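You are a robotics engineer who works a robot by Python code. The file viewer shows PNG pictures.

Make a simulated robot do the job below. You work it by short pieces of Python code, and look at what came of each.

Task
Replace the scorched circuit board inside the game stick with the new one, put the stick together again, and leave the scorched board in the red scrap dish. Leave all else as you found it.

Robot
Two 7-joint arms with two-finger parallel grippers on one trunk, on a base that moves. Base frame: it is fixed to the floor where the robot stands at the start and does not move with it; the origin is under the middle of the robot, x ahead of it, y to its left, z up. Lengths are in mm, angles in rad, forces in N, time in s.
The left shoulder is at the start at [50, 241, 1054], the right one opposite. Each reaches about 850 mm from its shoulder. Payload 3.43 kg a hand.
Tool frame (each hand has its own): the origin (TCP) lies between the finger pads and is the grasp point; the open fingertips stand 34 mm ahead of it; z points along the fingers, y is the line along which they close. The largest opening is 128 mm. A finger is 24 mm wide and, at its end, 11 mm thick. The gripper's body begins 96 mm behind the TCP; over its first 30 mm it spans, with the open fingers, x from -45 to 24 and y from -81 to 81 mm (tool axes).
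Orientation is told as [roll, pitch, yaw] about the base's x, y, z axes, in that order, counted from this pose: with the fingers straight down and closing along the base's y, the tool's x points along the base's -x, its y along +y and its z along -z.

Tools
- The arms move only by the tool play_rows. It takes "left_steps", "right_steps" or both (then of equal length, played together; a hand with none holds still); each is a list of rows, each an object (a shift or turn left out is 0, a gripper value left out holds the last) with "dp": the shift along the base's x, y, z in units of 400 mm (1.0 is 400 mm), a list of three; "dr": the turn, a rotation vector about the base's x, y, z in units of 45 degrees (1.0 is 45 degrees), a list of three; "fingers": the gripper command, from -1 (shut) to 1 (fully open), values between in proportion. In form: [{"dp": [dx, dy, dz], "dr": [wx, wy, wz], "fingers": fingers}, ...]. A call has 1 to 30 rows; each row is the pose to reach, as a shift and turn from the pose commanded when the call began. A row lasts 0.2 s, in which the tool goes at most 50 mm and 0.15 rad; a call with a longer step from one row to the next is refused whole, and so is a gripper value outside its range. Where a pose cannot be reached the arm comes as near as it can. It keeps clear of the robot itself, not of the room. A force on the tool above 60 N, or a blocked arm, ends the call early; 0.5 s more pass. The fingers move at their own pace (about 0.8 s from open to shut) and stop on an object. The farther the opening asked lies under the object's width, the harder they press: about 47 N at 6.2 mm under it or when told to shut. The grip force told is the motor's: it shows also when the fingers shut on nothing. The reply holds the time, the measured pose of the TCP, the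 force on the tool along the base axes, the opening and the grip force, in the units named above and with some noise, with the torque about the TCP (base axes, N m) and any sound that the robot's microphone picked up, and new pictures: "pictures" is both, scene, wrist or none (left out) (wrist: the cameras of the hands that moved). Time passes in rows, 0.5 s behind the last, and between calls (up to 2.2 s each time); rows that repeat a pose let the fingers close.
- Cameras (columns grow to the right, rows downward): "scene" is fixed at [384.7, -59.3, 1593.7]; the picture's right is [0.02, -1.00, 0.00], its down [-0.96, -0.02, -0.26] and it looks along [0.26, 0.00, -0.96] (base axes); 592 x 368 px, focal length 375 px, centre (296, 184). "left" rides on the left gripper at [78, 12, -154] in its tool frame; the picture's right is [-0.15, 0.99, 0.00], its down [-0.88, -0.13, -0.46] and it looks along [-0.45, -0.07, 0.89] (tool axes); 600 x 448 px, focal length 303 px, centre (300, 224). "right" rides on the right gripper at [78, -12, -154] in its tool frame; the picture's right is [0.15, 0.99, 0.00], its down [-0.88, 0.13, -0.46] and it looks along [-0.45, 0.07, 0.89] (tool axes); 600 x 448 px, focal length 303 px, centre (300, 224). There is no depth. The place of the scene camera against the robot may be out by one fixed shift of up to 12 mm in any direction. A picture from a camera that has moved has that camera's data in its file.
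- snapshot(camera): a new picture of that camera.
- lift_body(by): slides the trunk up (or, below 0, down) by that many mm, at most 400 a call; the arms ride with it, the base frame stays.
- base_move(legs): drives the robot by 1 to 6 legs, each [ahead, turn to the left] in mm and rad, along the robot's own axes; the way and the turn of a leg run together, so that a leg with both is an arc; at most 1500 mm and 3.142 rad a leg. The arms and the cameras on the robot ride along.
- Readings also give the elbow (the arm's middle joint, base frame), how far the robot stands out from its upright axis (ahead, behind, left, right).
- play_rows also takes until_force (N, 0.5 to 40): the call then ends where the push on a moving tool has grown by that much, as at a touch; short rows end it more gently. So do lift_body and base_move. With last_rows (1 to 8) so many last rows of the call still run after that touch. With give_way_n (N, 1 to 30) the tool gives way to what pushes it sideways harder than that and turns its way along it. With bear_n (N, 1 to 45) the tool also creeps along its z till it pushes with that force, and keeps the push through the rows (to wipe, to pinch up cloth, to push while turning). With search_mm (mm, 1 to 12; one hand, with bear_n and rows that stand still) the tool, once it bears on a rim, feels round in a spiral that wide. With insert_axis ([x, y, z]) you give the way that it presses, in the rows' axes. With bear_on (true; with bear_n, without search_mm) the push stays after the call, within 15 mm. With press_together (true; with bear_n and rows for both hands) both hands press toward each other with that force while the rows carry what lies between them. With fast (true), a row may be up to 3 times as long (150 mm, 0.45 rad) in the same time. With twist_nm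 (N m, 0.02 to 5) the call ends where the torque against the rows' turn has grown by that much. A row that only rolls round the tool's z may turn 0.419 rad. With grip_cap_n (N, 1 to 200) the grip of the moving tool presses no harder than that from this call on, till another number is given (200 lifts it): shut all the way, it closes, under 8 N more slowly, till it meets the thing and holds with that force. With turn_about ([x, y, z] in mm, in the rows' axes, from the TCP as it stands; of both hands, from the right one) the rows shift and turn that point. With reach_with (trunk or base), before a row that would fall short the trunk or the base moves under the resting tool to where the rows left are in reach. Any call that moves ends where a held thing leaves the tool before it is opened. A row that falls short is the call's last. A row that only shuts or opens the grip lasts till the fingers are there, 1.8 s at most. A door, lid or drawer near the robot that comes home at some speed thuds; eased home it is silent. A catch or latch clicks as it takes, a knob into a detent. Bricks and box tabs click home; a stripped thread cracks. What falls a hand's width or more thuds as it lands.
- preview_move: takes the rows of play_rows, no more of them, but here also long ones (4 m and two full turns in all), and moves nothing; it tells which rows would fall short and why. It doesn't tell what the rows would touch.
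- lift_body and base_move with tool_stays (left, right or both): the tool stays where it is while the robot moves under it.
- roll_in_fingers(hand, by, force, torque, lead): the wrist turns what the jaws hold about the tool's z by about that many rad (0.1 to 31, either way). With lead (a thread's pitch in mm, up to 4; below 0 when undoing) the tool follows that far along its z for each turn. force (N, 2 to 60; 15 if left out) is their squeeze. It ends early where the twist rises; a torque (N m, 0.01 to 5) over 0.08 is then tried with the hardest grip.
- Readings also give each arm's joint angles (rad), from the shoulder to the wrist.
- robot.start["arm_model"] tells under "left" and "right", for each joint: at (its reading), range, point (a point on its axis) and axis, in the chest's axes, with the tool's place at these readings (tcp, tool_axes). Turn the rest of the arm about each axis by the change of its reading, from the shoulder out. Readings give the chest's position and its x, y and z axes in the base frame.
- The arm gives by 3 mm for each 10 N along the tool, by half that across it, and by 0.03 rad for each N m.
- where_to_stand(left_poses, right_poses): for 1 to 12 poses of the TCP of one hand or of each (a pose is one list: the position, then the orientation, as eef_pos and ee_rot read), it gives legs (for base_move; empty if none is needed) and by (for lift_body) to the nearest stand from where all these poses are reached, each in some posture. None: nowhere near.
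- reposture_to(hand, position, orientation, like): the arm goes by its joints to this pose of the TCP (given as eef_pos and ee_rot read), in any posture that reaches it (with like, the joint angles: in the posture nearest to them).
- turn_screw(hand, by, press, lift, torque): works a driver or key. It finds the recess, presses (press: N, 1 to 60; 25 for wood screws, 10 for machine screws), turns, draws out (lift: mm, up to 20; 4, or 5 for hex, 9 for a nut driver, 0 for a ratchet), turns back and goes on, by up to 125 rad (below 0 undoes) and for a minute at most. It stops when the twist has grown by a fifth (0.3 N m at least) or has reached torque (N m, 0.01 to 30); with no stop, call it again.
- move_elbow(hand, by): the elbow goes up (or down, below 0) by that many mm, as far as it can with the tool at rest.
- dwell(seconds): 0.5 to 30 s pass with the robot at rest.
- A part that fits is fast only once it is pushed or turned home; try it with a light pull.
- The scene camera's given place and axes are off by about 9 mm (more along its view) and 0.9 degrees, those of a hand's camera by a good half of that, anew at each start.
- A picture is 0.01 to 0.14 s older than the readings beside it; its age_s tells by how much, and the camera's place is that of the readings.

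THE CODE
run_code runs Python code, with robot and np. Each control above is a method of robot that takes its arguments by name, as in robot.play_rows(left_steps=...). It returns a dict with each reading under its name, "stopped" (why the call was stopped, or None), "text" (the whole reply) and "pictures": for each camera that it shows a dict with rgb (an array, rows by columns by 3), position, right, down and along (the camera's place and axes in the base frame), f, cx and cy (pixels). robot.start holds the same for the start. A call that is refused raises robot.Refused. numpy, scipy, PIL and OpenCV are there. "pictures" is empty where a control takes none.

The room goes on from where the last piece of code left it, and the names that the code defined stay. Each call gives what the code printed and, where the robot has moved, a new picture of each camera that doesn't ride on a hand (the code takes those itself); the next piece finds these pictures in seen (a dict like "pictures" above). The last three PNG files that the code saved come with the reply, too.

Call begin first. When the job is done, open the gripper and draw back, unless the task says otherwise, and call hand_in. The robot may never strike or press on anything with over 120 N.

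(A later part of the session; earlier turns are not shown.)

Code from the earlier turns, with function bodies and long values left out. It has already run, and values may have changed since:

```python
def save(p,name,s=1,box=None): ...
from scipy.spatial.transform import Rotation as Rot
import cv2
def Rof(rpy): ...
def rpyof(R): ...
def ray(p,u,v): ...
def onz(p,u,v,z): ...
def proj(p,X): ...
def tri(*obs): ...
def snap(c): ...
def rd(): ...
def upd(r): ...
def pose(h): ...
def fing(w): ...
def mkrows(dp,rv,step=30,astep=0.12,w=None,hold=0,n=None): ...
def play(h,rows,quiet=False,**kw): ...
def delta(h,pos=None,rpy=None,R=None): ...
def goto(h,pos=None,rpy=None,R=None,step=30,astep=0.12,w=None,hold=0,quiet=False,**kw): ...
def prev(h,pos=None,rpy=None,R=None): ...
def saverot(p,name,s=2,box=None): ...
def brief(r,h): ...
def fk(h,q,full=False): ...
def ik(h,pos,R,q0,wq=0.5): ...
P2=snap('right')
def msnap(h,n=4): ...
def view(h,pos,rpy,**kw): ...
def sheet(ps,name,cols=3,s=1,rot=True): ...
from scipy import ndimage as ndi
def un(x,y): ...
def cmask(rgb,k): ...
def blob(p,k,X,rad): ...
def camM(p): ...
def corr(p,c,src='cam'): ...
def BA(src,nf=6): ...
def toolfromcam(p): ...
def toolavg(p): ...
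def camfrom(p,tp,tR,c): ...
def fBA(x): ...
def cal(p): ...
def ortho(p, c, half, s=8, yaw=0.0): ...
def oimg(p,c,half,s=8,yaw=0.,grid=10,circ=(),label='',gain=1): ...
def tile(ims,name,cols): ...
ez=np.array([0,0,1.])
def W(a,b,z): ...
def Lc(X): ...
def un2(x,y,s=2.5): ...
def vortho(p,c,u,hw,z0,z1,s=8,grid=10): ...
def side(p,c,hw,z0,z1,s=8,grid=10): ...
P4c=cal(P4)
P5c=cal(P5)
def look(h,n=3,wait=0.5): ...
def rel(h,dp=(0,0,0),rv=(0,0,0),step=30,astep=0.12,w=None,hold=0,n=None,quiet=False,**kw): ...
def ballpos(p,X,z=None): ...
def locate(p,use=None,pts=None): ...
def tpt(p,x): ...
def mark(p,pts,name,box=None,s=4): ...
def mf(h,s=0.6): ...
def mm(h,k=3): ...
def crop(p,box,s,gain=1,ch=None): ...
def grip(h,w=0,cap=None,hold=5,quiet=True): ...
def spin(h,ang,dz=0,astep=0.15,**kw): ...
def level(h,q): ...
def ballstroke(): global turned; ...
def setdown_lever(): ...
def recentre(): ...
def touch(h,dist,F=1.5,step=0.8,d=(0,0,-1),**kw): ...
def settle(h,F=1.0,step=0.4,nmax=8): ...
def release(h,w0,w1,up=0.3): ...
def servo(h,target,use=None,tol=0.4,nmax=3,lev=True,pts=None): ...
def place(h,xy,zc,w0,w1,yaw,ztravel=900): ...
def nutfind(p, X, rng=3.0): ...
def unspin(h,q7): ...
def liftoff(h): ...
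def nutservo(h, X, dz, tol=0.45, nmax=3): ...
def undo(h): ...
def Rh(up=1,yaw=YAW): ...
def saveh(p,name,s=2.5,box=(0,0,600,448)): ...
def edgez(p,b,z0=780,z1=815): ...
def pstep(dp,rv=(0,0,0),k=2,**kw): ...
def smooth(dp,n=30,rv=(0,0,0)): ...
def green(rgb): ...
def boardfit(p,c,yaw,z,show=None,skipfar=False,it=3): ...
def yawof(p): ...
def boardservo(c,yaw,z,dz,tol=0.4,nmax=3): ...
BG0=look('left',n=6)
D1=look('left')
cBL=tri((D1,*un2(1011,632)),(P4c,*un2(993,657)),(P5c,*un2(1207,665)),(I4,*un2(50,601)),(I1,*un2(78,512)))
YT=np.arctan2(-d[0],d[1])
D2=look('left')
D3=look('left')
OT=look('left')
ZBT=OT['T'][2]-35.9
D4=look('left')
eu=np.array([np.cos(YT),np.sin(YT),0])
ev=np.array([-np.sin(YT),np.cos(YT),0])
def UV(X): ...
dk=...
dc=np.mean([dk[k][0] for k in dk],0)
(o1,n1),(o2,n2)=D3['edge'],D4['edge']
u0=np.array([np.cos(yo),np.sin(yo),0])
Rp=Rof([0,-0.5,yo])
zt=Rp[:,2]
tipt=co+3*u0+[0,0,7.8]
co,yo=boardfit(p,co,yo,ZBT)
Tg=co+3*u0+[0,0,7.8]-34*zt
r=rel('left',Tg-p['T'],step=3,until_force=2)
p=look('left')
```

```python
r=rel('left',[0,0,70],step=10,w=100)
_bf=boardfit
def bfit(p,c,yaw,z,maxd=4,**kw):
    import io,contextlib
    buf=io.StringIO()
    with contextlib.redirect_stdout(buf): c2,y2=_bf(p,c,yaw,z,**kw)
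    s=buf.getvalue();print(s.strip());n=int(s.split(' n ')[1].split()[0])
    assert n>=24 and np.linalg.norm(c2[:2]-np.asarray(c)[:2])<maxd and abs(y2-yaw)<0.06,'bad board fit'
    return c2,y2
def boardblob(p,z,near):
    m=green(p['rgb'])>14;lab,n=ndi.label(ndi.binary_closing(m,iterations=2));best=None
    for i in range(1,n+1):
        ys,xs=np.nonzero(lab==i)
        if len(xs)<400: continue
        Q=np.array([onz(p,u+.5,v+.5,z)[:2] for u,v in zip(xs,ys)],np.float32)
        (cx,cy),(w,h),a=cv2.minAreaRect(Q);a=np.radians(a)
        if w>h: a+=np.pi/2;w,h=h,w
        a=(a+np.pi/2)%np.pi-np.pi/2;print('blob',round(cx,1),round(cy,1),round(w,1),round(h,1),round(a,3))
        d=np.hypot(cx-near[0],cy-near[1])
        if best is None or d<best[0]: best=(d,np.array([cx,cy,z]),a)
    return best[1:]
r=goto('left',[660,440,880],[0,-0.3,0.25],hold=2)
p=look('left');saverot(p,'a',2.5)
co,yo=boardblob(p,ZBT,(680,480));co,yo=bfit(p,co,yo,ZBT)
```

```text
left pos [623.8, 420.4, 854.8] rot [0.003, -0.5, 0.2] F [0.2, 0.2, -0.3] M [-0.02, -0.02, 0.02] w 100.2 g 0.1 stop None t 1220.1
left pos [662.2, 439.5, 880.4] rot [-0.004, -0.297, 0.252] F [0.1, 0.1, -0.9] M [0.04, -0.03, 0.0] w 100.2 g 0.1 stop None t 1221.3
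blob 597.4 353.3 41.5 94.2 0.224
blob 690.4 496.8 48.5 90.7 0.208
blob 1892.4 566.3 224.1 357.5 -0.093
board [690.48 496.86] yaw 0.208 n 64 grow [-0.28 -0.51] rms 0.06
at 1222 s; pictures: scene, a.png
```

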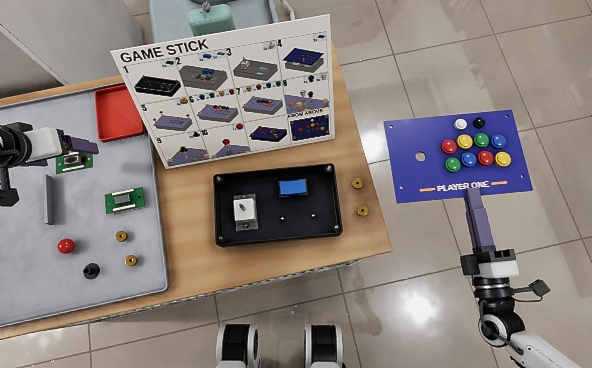

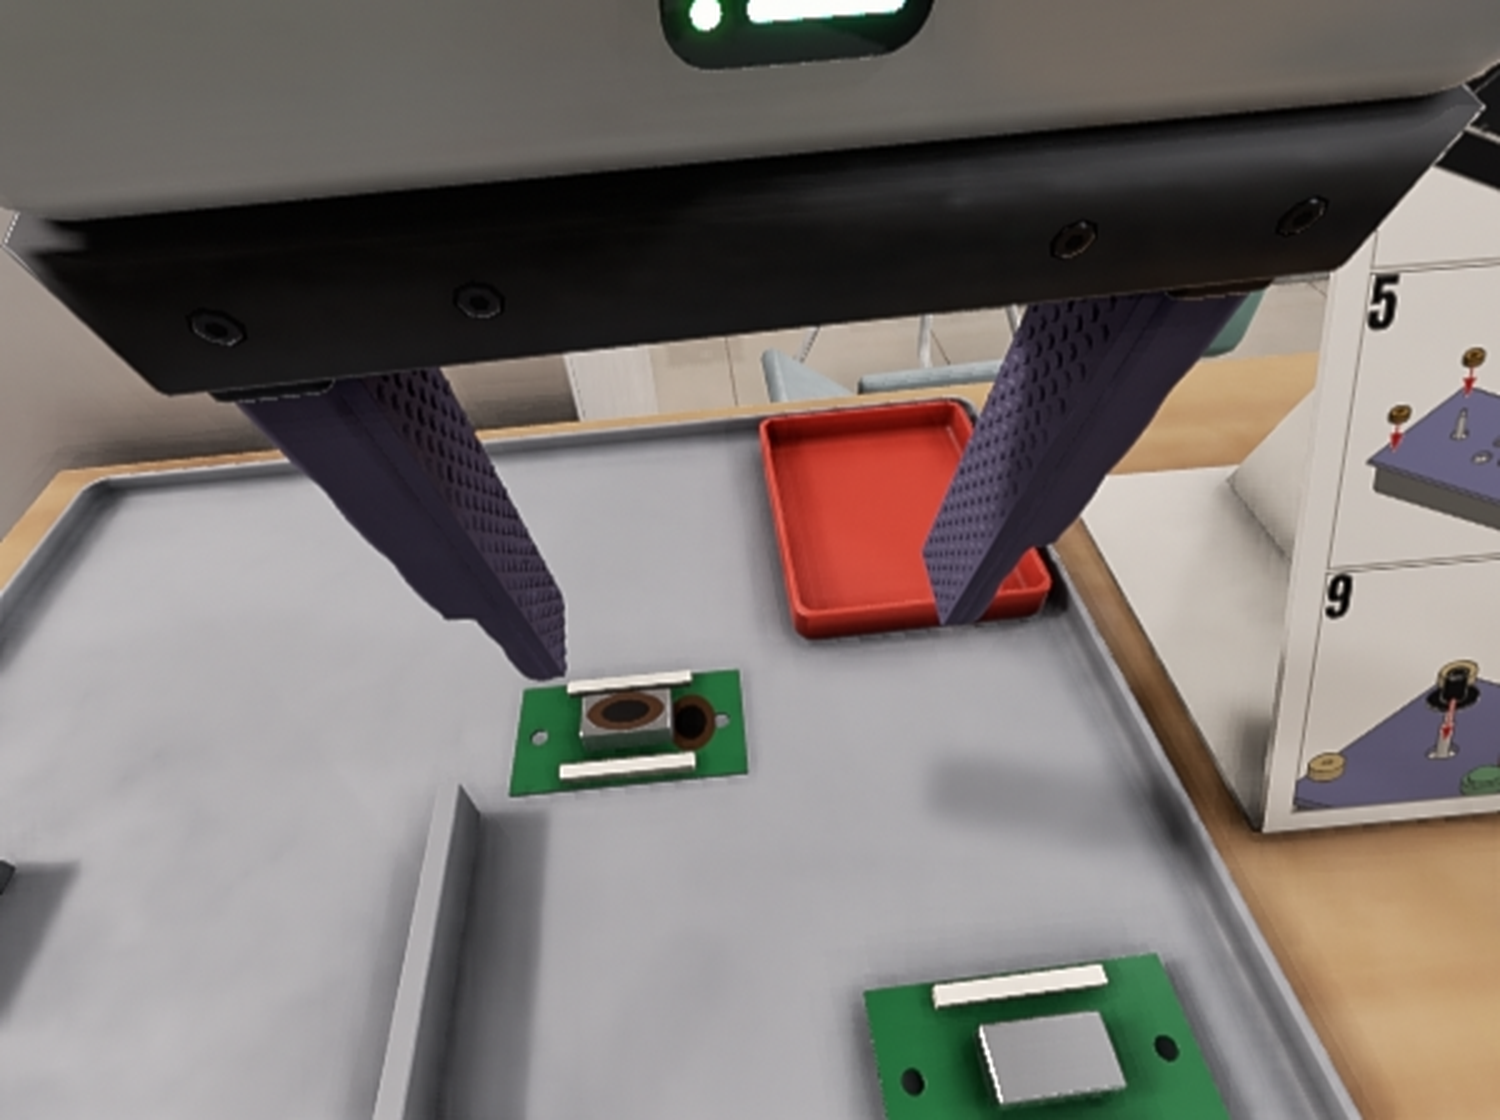

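```python
def tgt():
    u0=np.array([np.cos(yo),np.sin(yo),0]);Rp=Rof([0,-0.5,yo]);return co+3*u0+[0,0,7.8]-34*Rp[:,2],Rp
Tg,Rp=tgt()
grip('left',42)
r=goto('left',Tg+[0,0,60],R=Rp,hold=2);print(r['left_joint angles'])
pa=look('left');co,yo=bfit(pa,co,yo,ZBT);Tg,Rp=tgt()
r=rel('left',Tg+[0,0,22]-pa['T'],rv=Rot.from_matrix(Rp@pa['TR'].T).as_rotvec(),step=10,until_force=3)
pb=look('left');saverot(pb,'a',5,(180,90,420,290));co,yo=bfit(pb,co,yo,ZBT,skipfar=True);Tg,Rp=tgt();print(Tg-pb['T'])
```

```text
left pos [676.0, 494.3, 844.0] rot [-0.001, -0.496, 0.209] F [0.9, 0.3, -0.3] M [-0.01, 0.01, -0.01] w 42.3 g 0.1 stop None t 1227.8
[1.463, 1.211, -1.464, 1.456, -1.838, 1.129, -2.641]
board [688.71 496.46] yaw 0.2101 n 64 grow [-0.27 -0.54] rms 0.05
left pos [676.8, 495.1, 806.2] rot [-0.003, -0.503, 0.207] F [0.6, -1.2, 0.5] M [-0.01, 0.0, -0.02] w 42.3 g 0.1 stop None t 1230.3
board [689.34 497.04] yaw 0.207 n 40 grow [-0.   -0.37] rms 0.04
[  1.23   0.17 -21.37]
at 1231 s; pictures: scene, a.png
```

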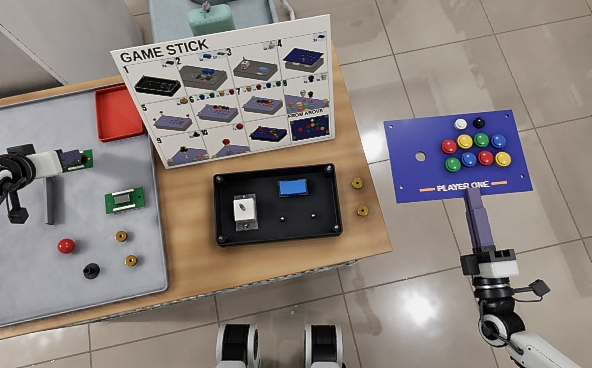

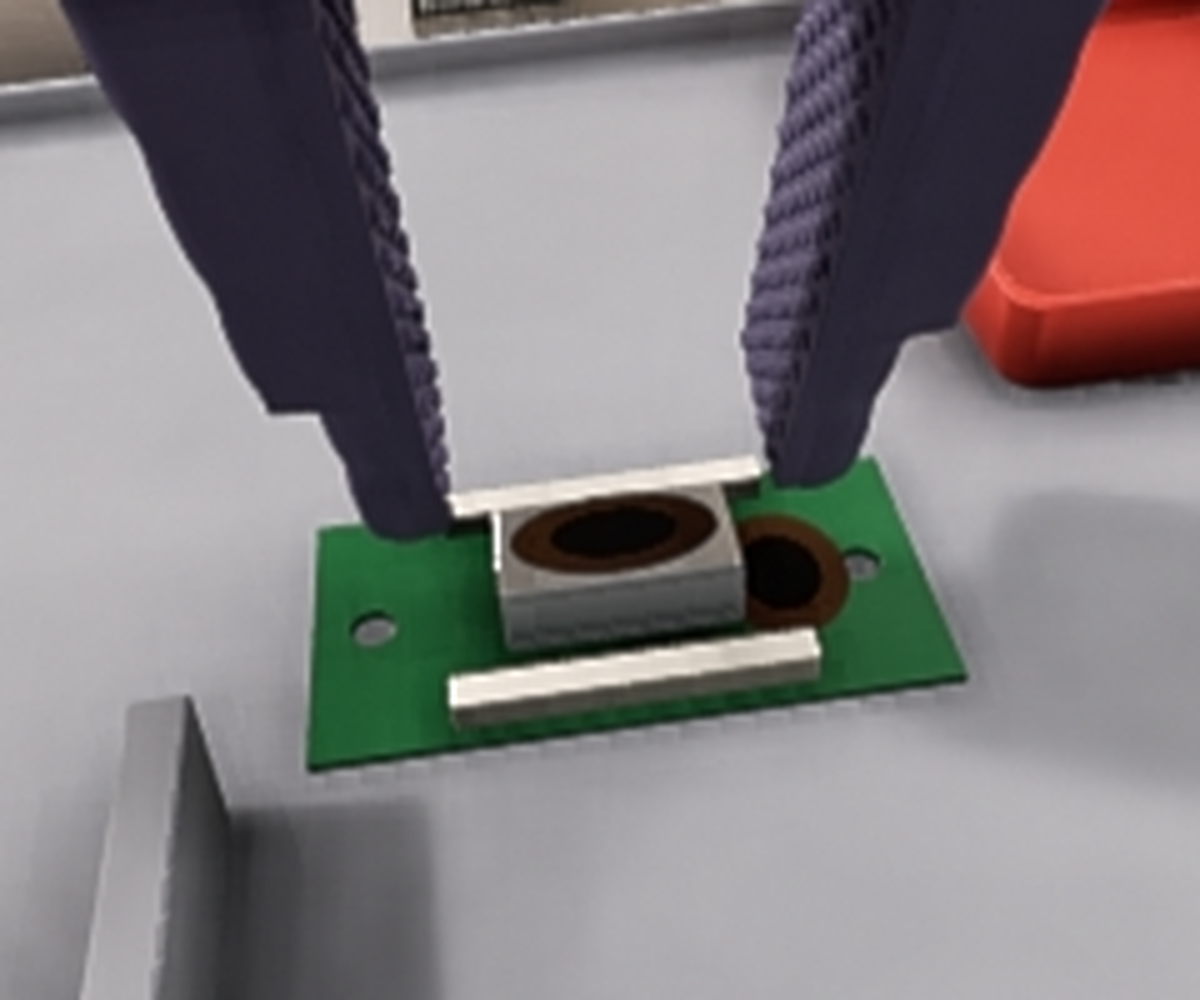

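```python
r=rel('left',Tg-pb['T']+eu*1.0,step=3,until_force=2)
pc=look('left');c2,y2=bfit(pc,co,yo,ZBT,skipfar=True)
r=grip('left',0,20,quiet=False);mm('left',1)
pg=look('left');c2,y2=bfit(pg,co,yo,ZBT,skipfar=True);saverot(pg,'a',5,(180,90,420,290))
OFF=c2-pg['T'];YOFF=y2;RG=pg['TR'];print('board centre from TCP',UV(OFF))
r=rel('left',[0,0,10],step=3,until_force=3);r=rel('left',[0,0,50],step=12)
YD=YT+0.028
cd=dc-12*eu+1.5*ev; cd[2]=ZBT+3
Rz=Rot.from_rotvec([0,0,YD-YOFF]).as_matrix();RD=Rz@RG;TD=cd-Rz@OFF;print(TD,UV(TD))
prev('left',TD+[0,0,45],R=RD);prev('left',TD,R=RD)
```

```text
left pos [677.5, 495.4, 785.3] rot [-0.003, -0.503, 0.207] F [0.6, 0.1, 0.3] M [-0.01, -0.02, 0.01] w 42.3 g 0.0 stop None t 1232.8
board [688.92 496.37] yaw 0.2096 n 40 grow [-0.   -0.33] rms 0.05
left pos [677.3, 494.6, 784.4] rot [-0.002, -0.5, 0.21] F [-0.7, 0.3, -0.1] M [-0.02, -0.03, -0.03] w 33.1 g 18.0 stop None t 1235.2
   F [ 0.19 -0.36  0.47] M [-0.05 -0.01  0.  ] yaw 0.21 z 784.4 q7 -2.609
board [687.43 497.46] yaw 0.2125 n 40 grow [-0.   -0.59] rms 0.05
board centre from TCP [ 10.79   0.46 -37.35]
left pos [678.9, 496.7, 795.2] rot [-0.002, -0.5, 0.21] F [-0.6, 0.2, 0.2] M [-0.02, -0.04, 0.01] w 33.1 g 17.7 stop None t 1237.4
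left pos [678.4, 494.4, 845.1] rot [-0.002, -0.5, 0.21] F [-0.5, 0.0, 0.3] M [-0.01, -0.03, -0.01] w 33.1 g 17.5 stop None t 1238.7
[794.47 393.38 786.84] [856.9  227.3  786.84]
every row is in reach
every row is in reach
at 1239 s; pictures: scene, a.png
```

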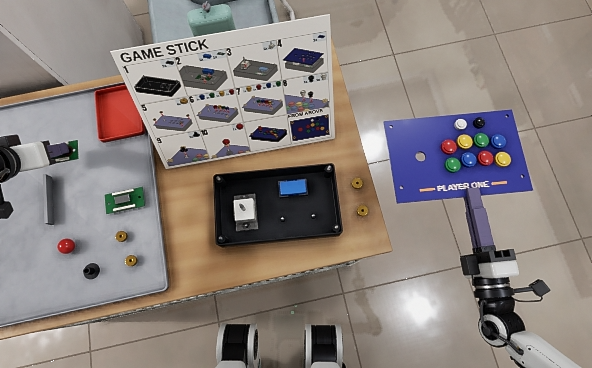

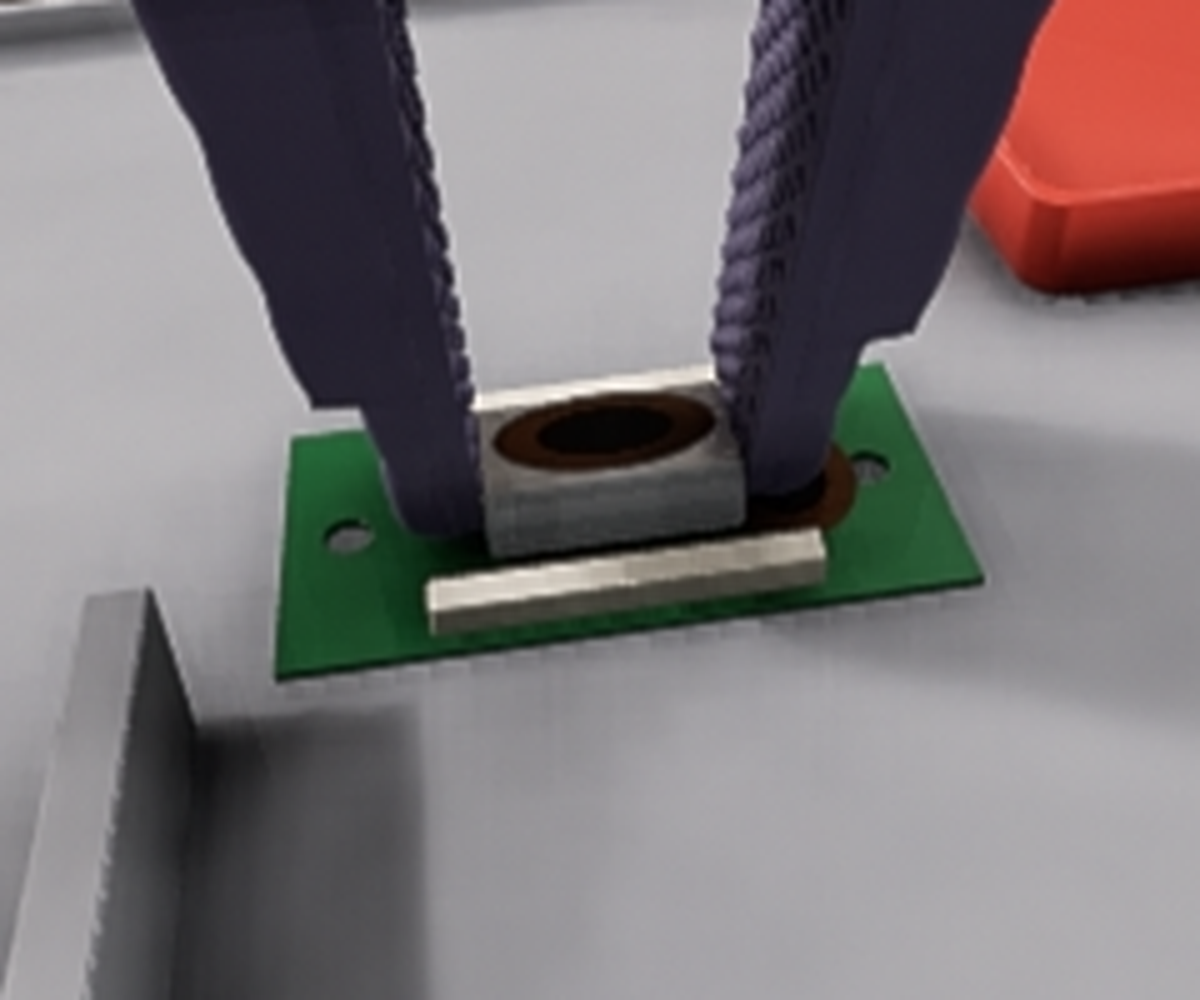

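```python
r=goto('left',TD+[0,0,45]+25*ev,R=RD,step=15,hold=1)
r=goto('left',TD+[0,0,32],R=RD,step=4,until_force=2)
p=look('left');print(UV(p['T']-TD));saverot(p,'a',2.5)
cbd=p['T']+p['TR']@RG.T@OFF
tile([oimg(p,np.r_[cbd[:2],763],(85,75),5,YD,label='rim level'),oimg(p,cbd,(85,75),5,YD,label='board level')],'b',2)
```

```text
left pos [788.4, 418.0, 830.0] rot [0.003, -0.506, 0.223] F [0.0, -0.8, -0.3] M [0.02, 0.03, 0.0] w 33.1 g 17.4 stop None t 1241.2
left pos [794.7, 393.8, 819.9] rot [-0.001, -0.497, 0.225] F [-0.2, 0.6, -0.7] M [-0.01, 0.04, -0.01] w 33.1 g 17.2 stop None t 1242.9
[ 0.2   0.04 33.27]
at 1243 s; pictures: scene, a.png, b.png
```

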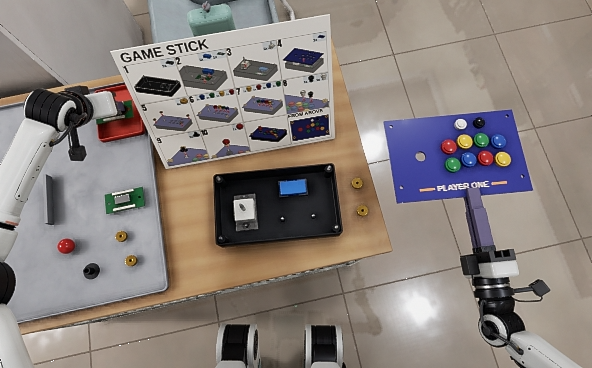

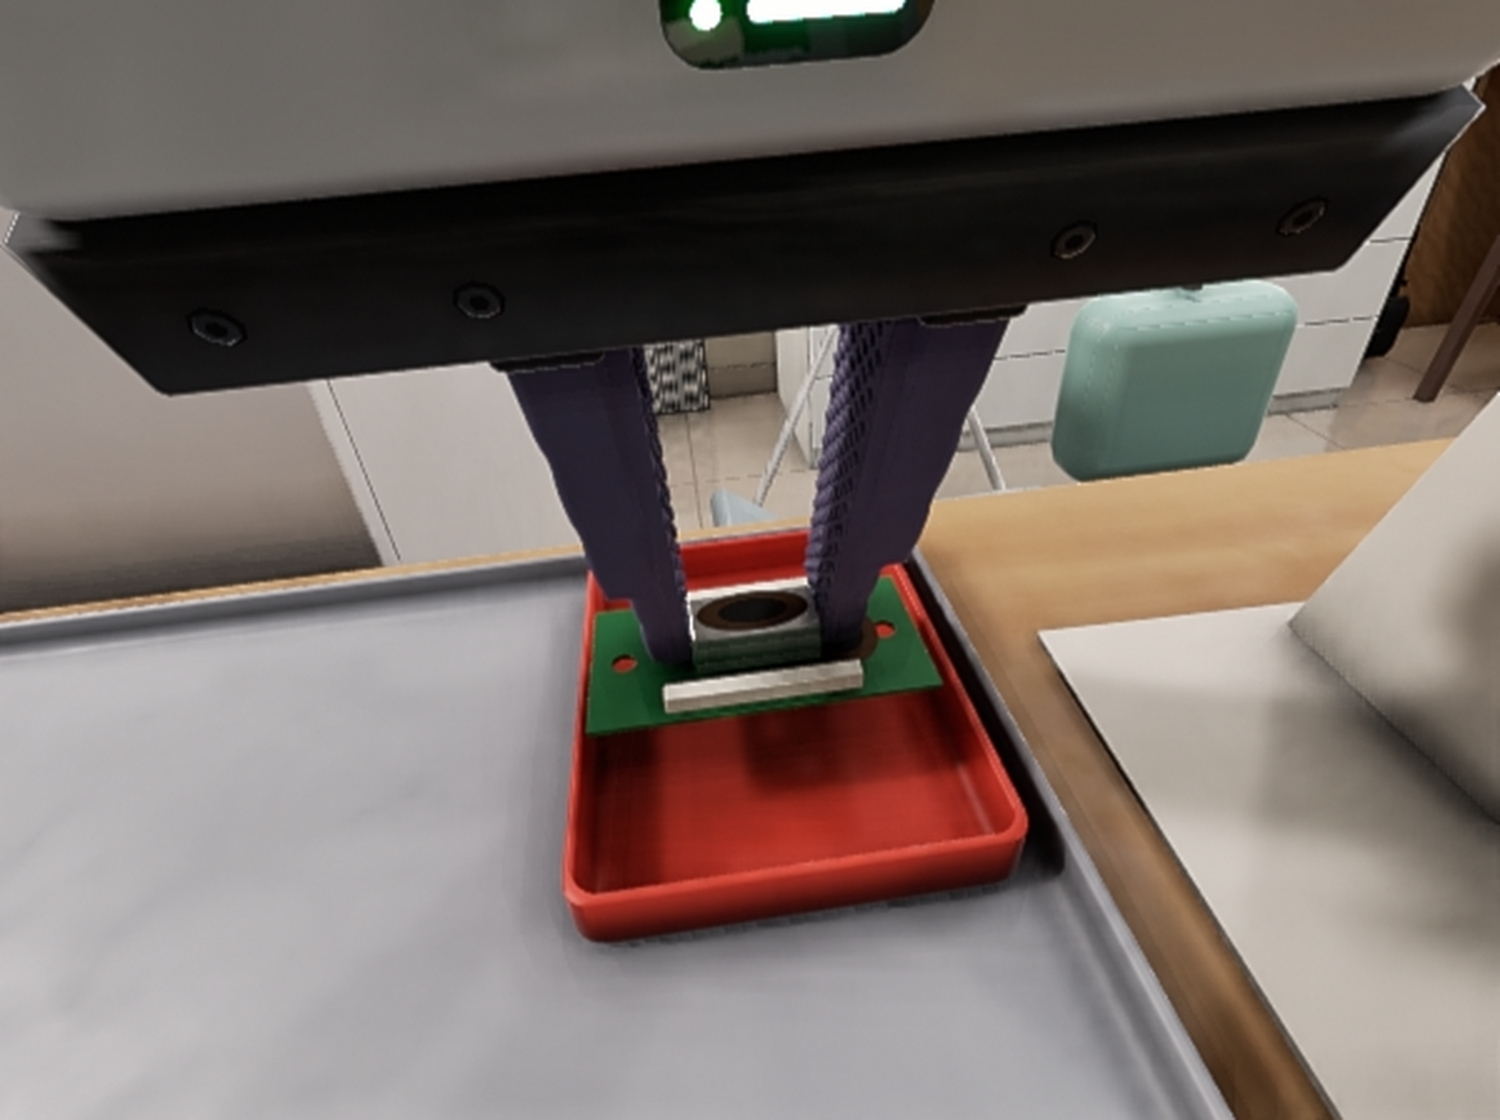

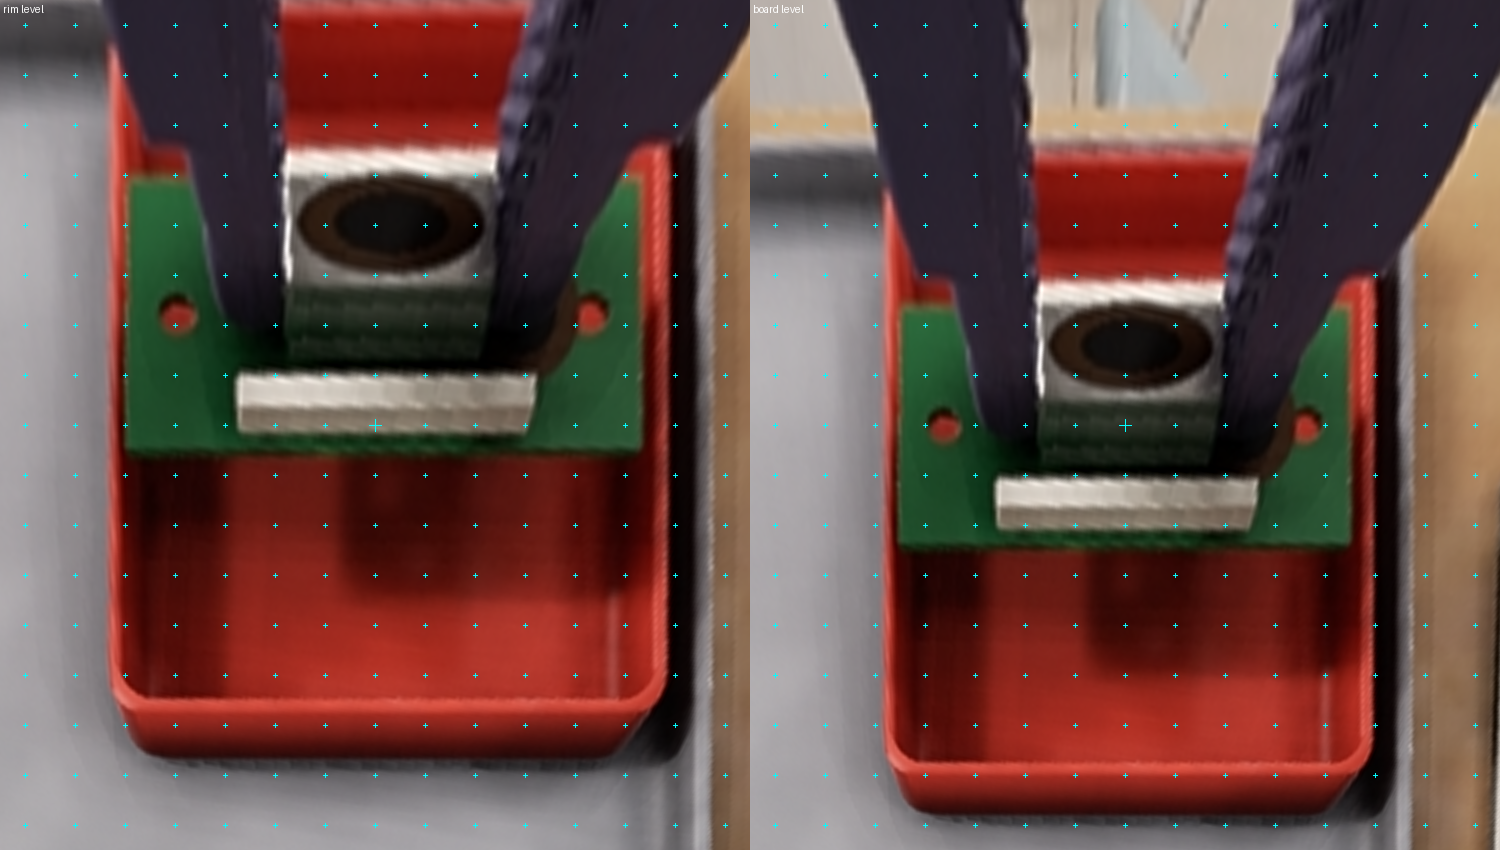

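```python
r=rel('left',-1.5*ev+[0,0,-24],step=3,until_force=2)
assert not r['stopped']
r=touch('left',16,1.5,0.7);settle('left')
p=look('left');print(UV(p['T']-TD))
release('left',33,44)
r=rel('left',[0,0,25],step=5);r=rel('left',-90*eu+25*ev+[0,0,50],step=15,w=90,hold=2)
p=look('left');saverot(p,'a',2.5)
```

```text
left pos [796.0, 392.7, 796.5] rot [-0.001, -0.497, 0.225] F [0.0, -0.5, -0.1] M [-0.01, 0.0, -0.01] w 33.1 g 18.0 stop None t 1245.6
left pos [796.3, 392.3, 788.5] rot [-0.001, -0.497, 0.225] F [0.2, -0.3, 0.9] M [0.0, -0.02, 0.01] w 33.1 g 17.0 stop stopped in row 14 (left hand): the force on the tool changed by as much as was asked; the commanded pose now lies on the row's line, as far along as the tool got t 1248.9
   >> stopped in row 14 (left hand): the force on the tool changed by as much as was asked; the commanded pose now lies on the row's line, as far along as the tool got
settle steps 2 F [-0.01, 0.74, 1.98] pos [794.5, 392.4, 787.5]
[-0.65 -1.38  1.31]
left pos [795.7, 392.7, 788.3] rot [0.001, -0.498, 0.223] F [-0.3, 0.2, -0.5] M [0.01, 0.0, -0.02] w 43.8 g 0.1 stop None t 1255.0
left pos [796.5, 392.0, 813.0] rot [0.001, -0.498, 0.223] F [-0.2, -0.3, -0.1] M [0.03, -0.03, 0.04] w 43.8 g 0.0 stop None t 1256.5
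left pos [702.2, 399.4, 863.3] rot [0.002, -0.5, 0.222] F [-0.6, 0.2, 0.7] M [0.01, 0.01, -0.02] w 90.3 g 0.0 stop None t 1258.6
at 1259 s; pictures: scene, a.png
```

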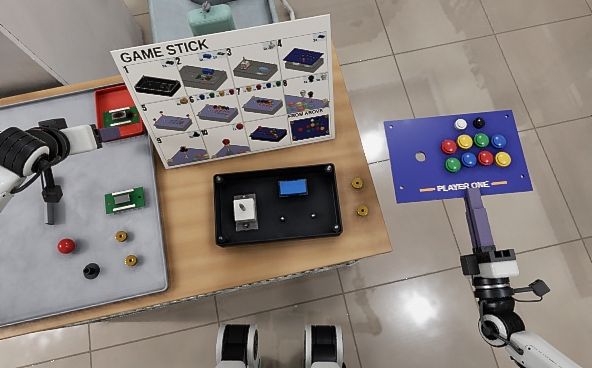

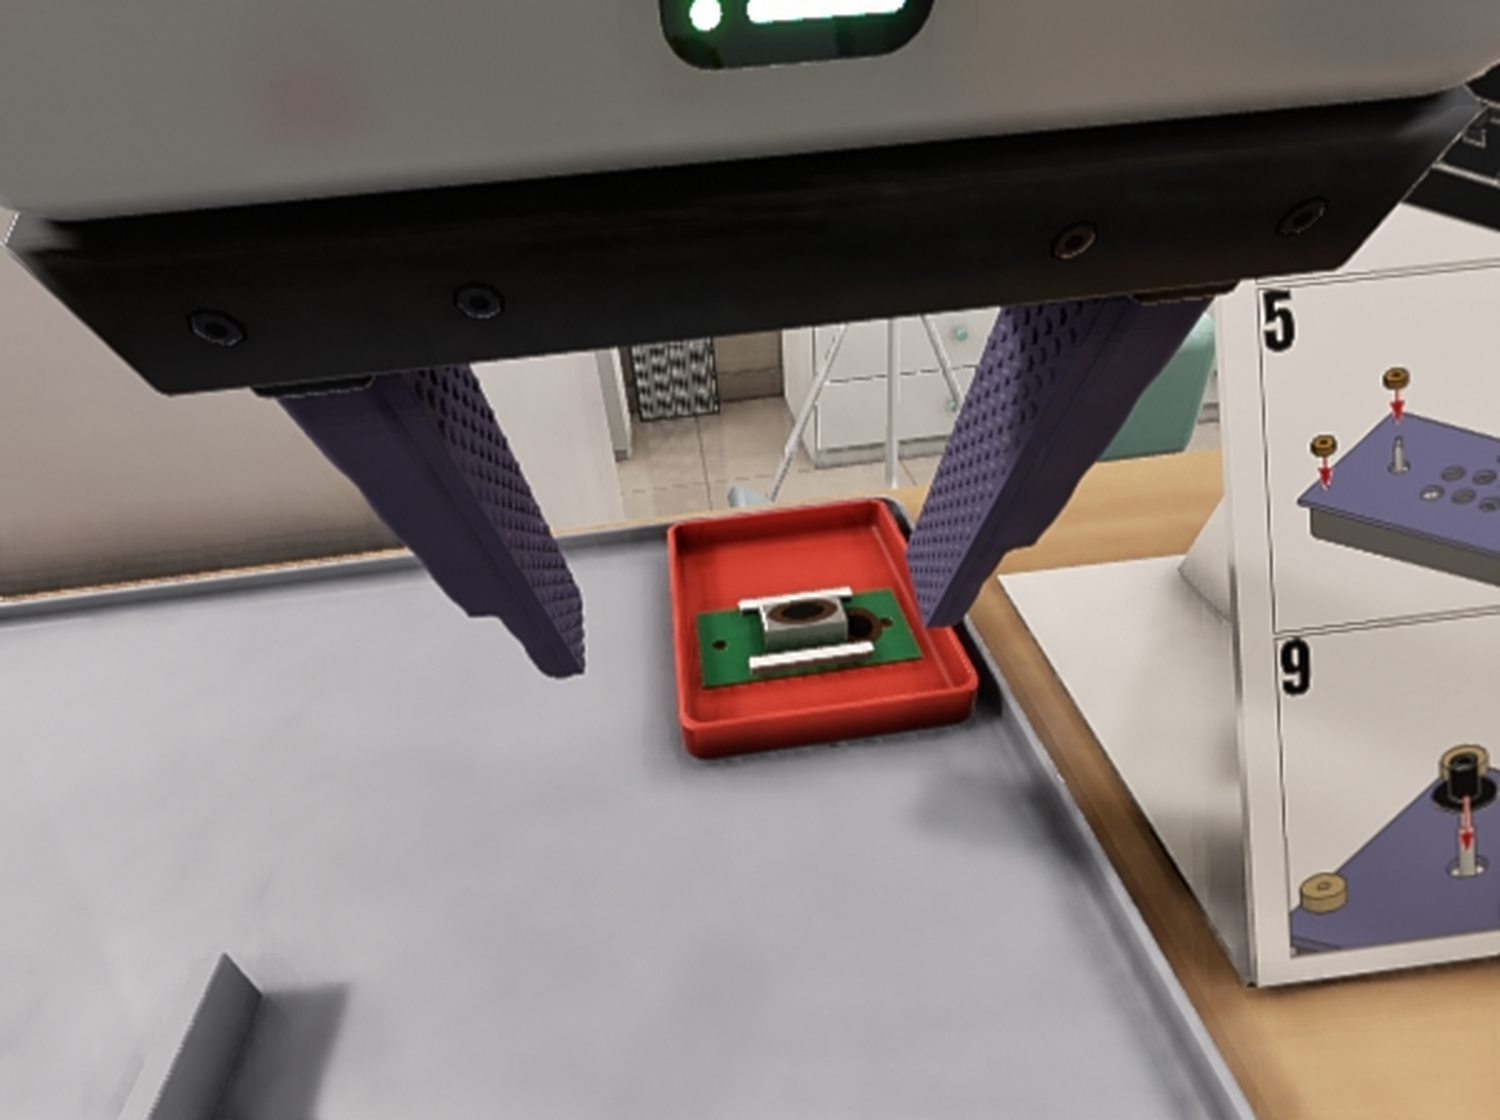

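```python
N1=cal(view('left',[580,360,860],[0,0,1.8]))
N2=cal(view('left',[590,355,860],[0,0,0.22]))
saverot(N1,'a',2.5);saverot(N2,'b',2.5)
for z in (750,753,756):
    c0,y0=boardblob(N2,z,(592,355))
    for p in (N1,N2,D1,D3): _bf(p,c0,y0,z)
```

```text
left pos [580.6, 360.7, 859.8] rot [-0.007, -0.001, 1.81] F [-0.7, 0.0, 0.2] M [0.02, -0.01, 0.01] w 90.3 g 0.1 stop None t 1262.3
left pos [588.9, 354.5, 859.0] rot [0.005, -0.001, 0.211] F [0.1, -0.5, 0.7] M [0.01, -0.02, -0.02] w 90.3 g 0.0 stop None t 1266.0
blob 590.7 355.5 49.4 92.3 0.227
blob 1013.1 365.1 43.1 139.4 0.066
board [589.26 356.37] yaw 0.2275 n 64 grow [0.12 0.21] rms 0.05
board [590.7  355.44] yaw 0.2271 n 64 grow [0.08 0.19] rms 0.06
board [589.41 354.86] yaw 0.2273 n 64 grow [0.03 0.16] rms 0.06
board [589.26 355.34] yaw 0.2258 n 64 grow [-0.08 -0.1 ] rms 0.07
blob 589.7 355.4 48.8 91.3 0.227
blob 1007.5 364.9 42.6 137.8 0.066
board [589.21 355.57] yaw 0.2275 n 64 grow [-0.13 -0.22] rms 0.05
board [589.78 355.35] yaw 0.2271 n 64 grow [-0.15 -0.26] rms 0.06
board [588.6  355.02] yaw 0.2276 n 64 grow [-0.16 -0.21] rms 0.06
board [588.88 354.62] yaw 0.2257 n 64 grow [-0.23 -0.35] rms 0.06
blob 588.8 355.3 48.3 90.2 0.227
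blob 1001.8 364.7 42.1 136.3 0.066
board [589.16 354.76] yaw 0.2275 n 64 grow [-0.38 -0.64] rms 0.05
board [588.87 355.26] yaw 0.2273 n 64 grow [-0.38 -0.7 ] rms 0.07
board [587.79 355.17] yaw 0.2277 n 64 grow [-0.35 -0.57] rms 0.07
board [588.5  353.91] yaw 0.2255 n 64 grow [-0.38 -0.59] rms 0.06
at 1266 s; pictures: scene, a.png, b.png
```

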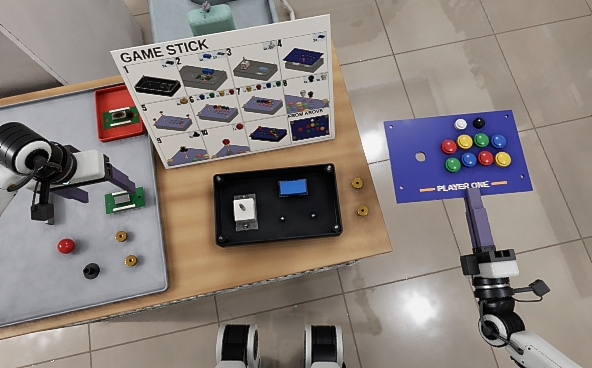

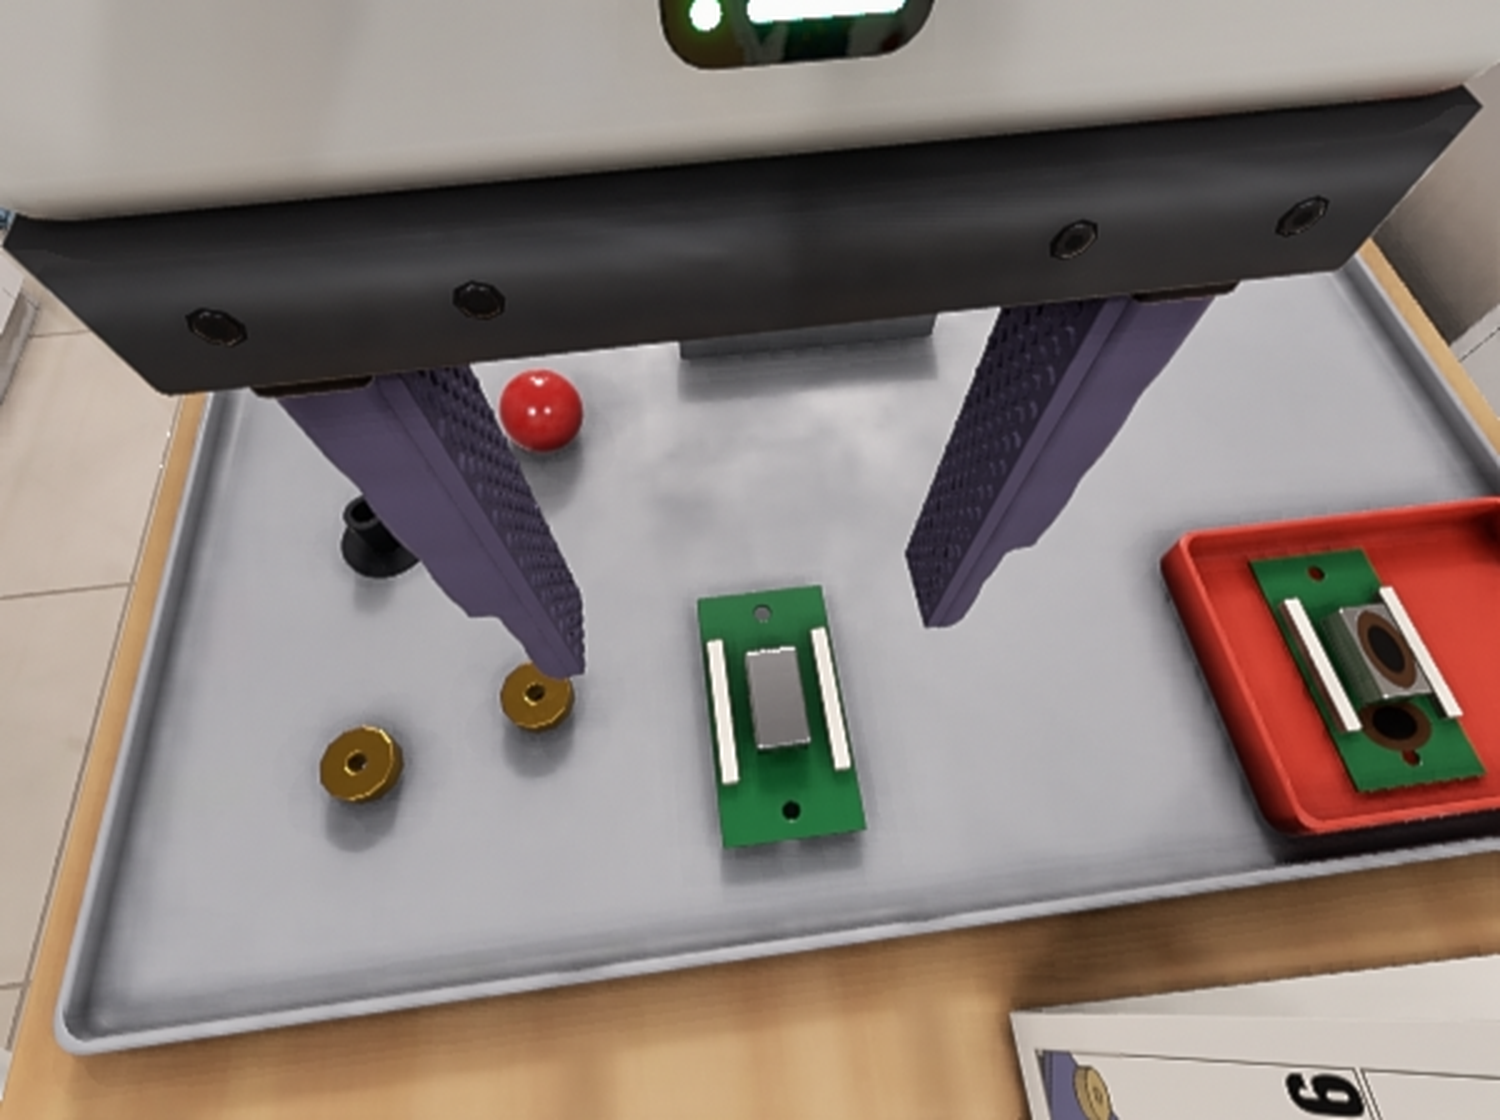

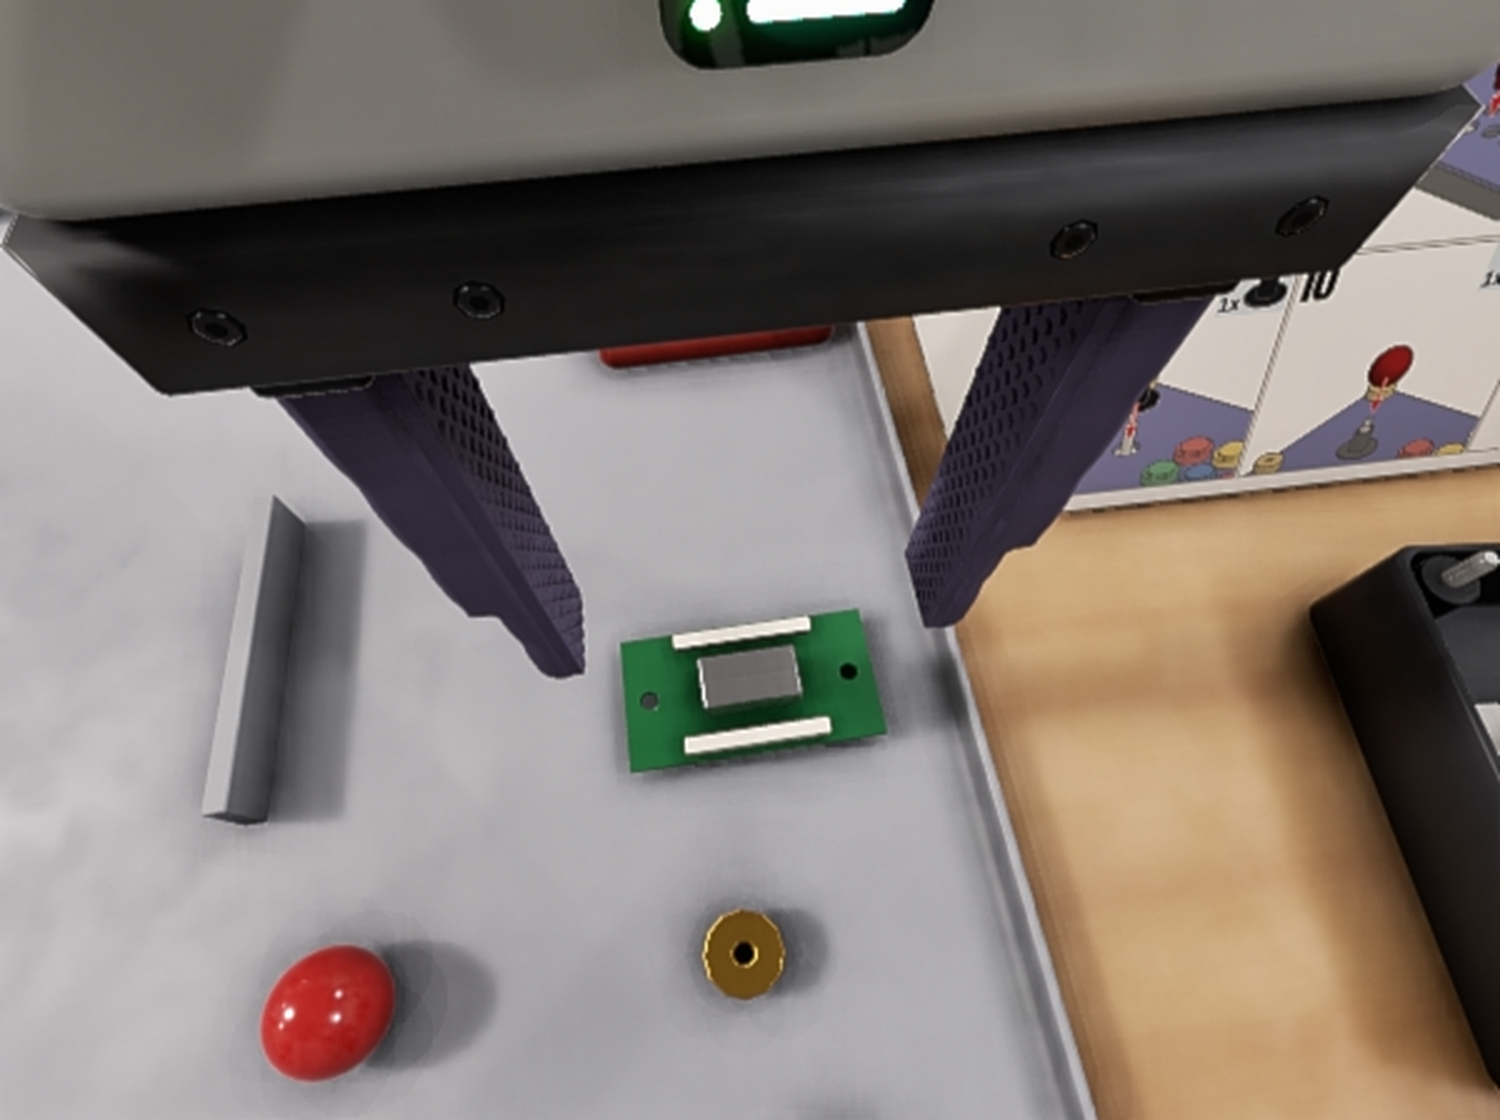

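```python
boardfit=bfit
ZNB=754.5
grip('left',42)
p,cn,yn=boardservo(np.array([589.3,355.3,ZNB]),0.227,ZNB,58)
def boardservo2(c,yaw,z,dz,tol=0.5,nmax=2):
    for i in range(nmax+1):
        p=look('left');c,yaw=bfit(p,c,yaw,z,skipfar=True);d=c+[0,0,dz]-p['T'];dy=yaw-yawof(p)
        if (np.linalg.norm(d[:2])<tol and abs(d[2])<1 and abs(dy)<0.006) or i==nmax: break
        rel('left',d,rv=[0,0,dy],step=4,quiet=True,**({'until_force':2} if d[2]<-3 else {}))
    print('err',d,round(dy,4),'tilt',level('left',p)*1000);return p,c,yaw
p,cn,yn=boardservo2(cn,yn,ZNB,36.3)
r=grip('left',0,20,quiet=False);mm('left',2)
NG0=look('left',n=6)
tile([crop(BG0,(200,130,400,250),6),crop(NG0,(200,130,400,250),6)],'a',1)
```

```text
board [588.82 355.17] yaw 0.2262 n 46 grow [-0.34 -0.57] rms 0.1
board [589.63 355.05] yaw 0.2242 n 39 grow [-0.   -0.41] rms 0.11
board [588.76 355.72] yaw 0.226 n 41 grow [ 0.  -0.5] rms 0.13
board [589.57 355.05] yaw 0.2259 n 41 grow [ 0.   -0.38] rms 0.14
err [ 0.34  0.31 -1.58] 0.004 tilt [2.32 4.14 0.  ]
board [590.19 355.39] yaw 0.2241 n 40 grow [ 0.   -0.33] rms 0.08
board [589.51 355.11] yaw 0.2242 n 40 grow [-0.   -0.55] rms 0.08
board [590.01 355.58] yaw 0.2254 n 40 grow [-0.   -0.38] rms 0.08
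err [ 0.51  0.   -0.89] -0.0056 tilt [0.03 5.04 0.  ]
left pos [590.4, 355.7, 792.6] rot [-0.001, -0.002, 0.233] F [0.0, -0.1, 0.3] M [0.01, 0.02, 0.02] w 33.2 g 17.1 stop None t 1281.4
   F [0.06 0.   0.44] M [-0.02 -0.03 -0.02] yaw 0.233 z 792.6 q7 -2.37
at 1283 s; pictures: scene, a.png
```

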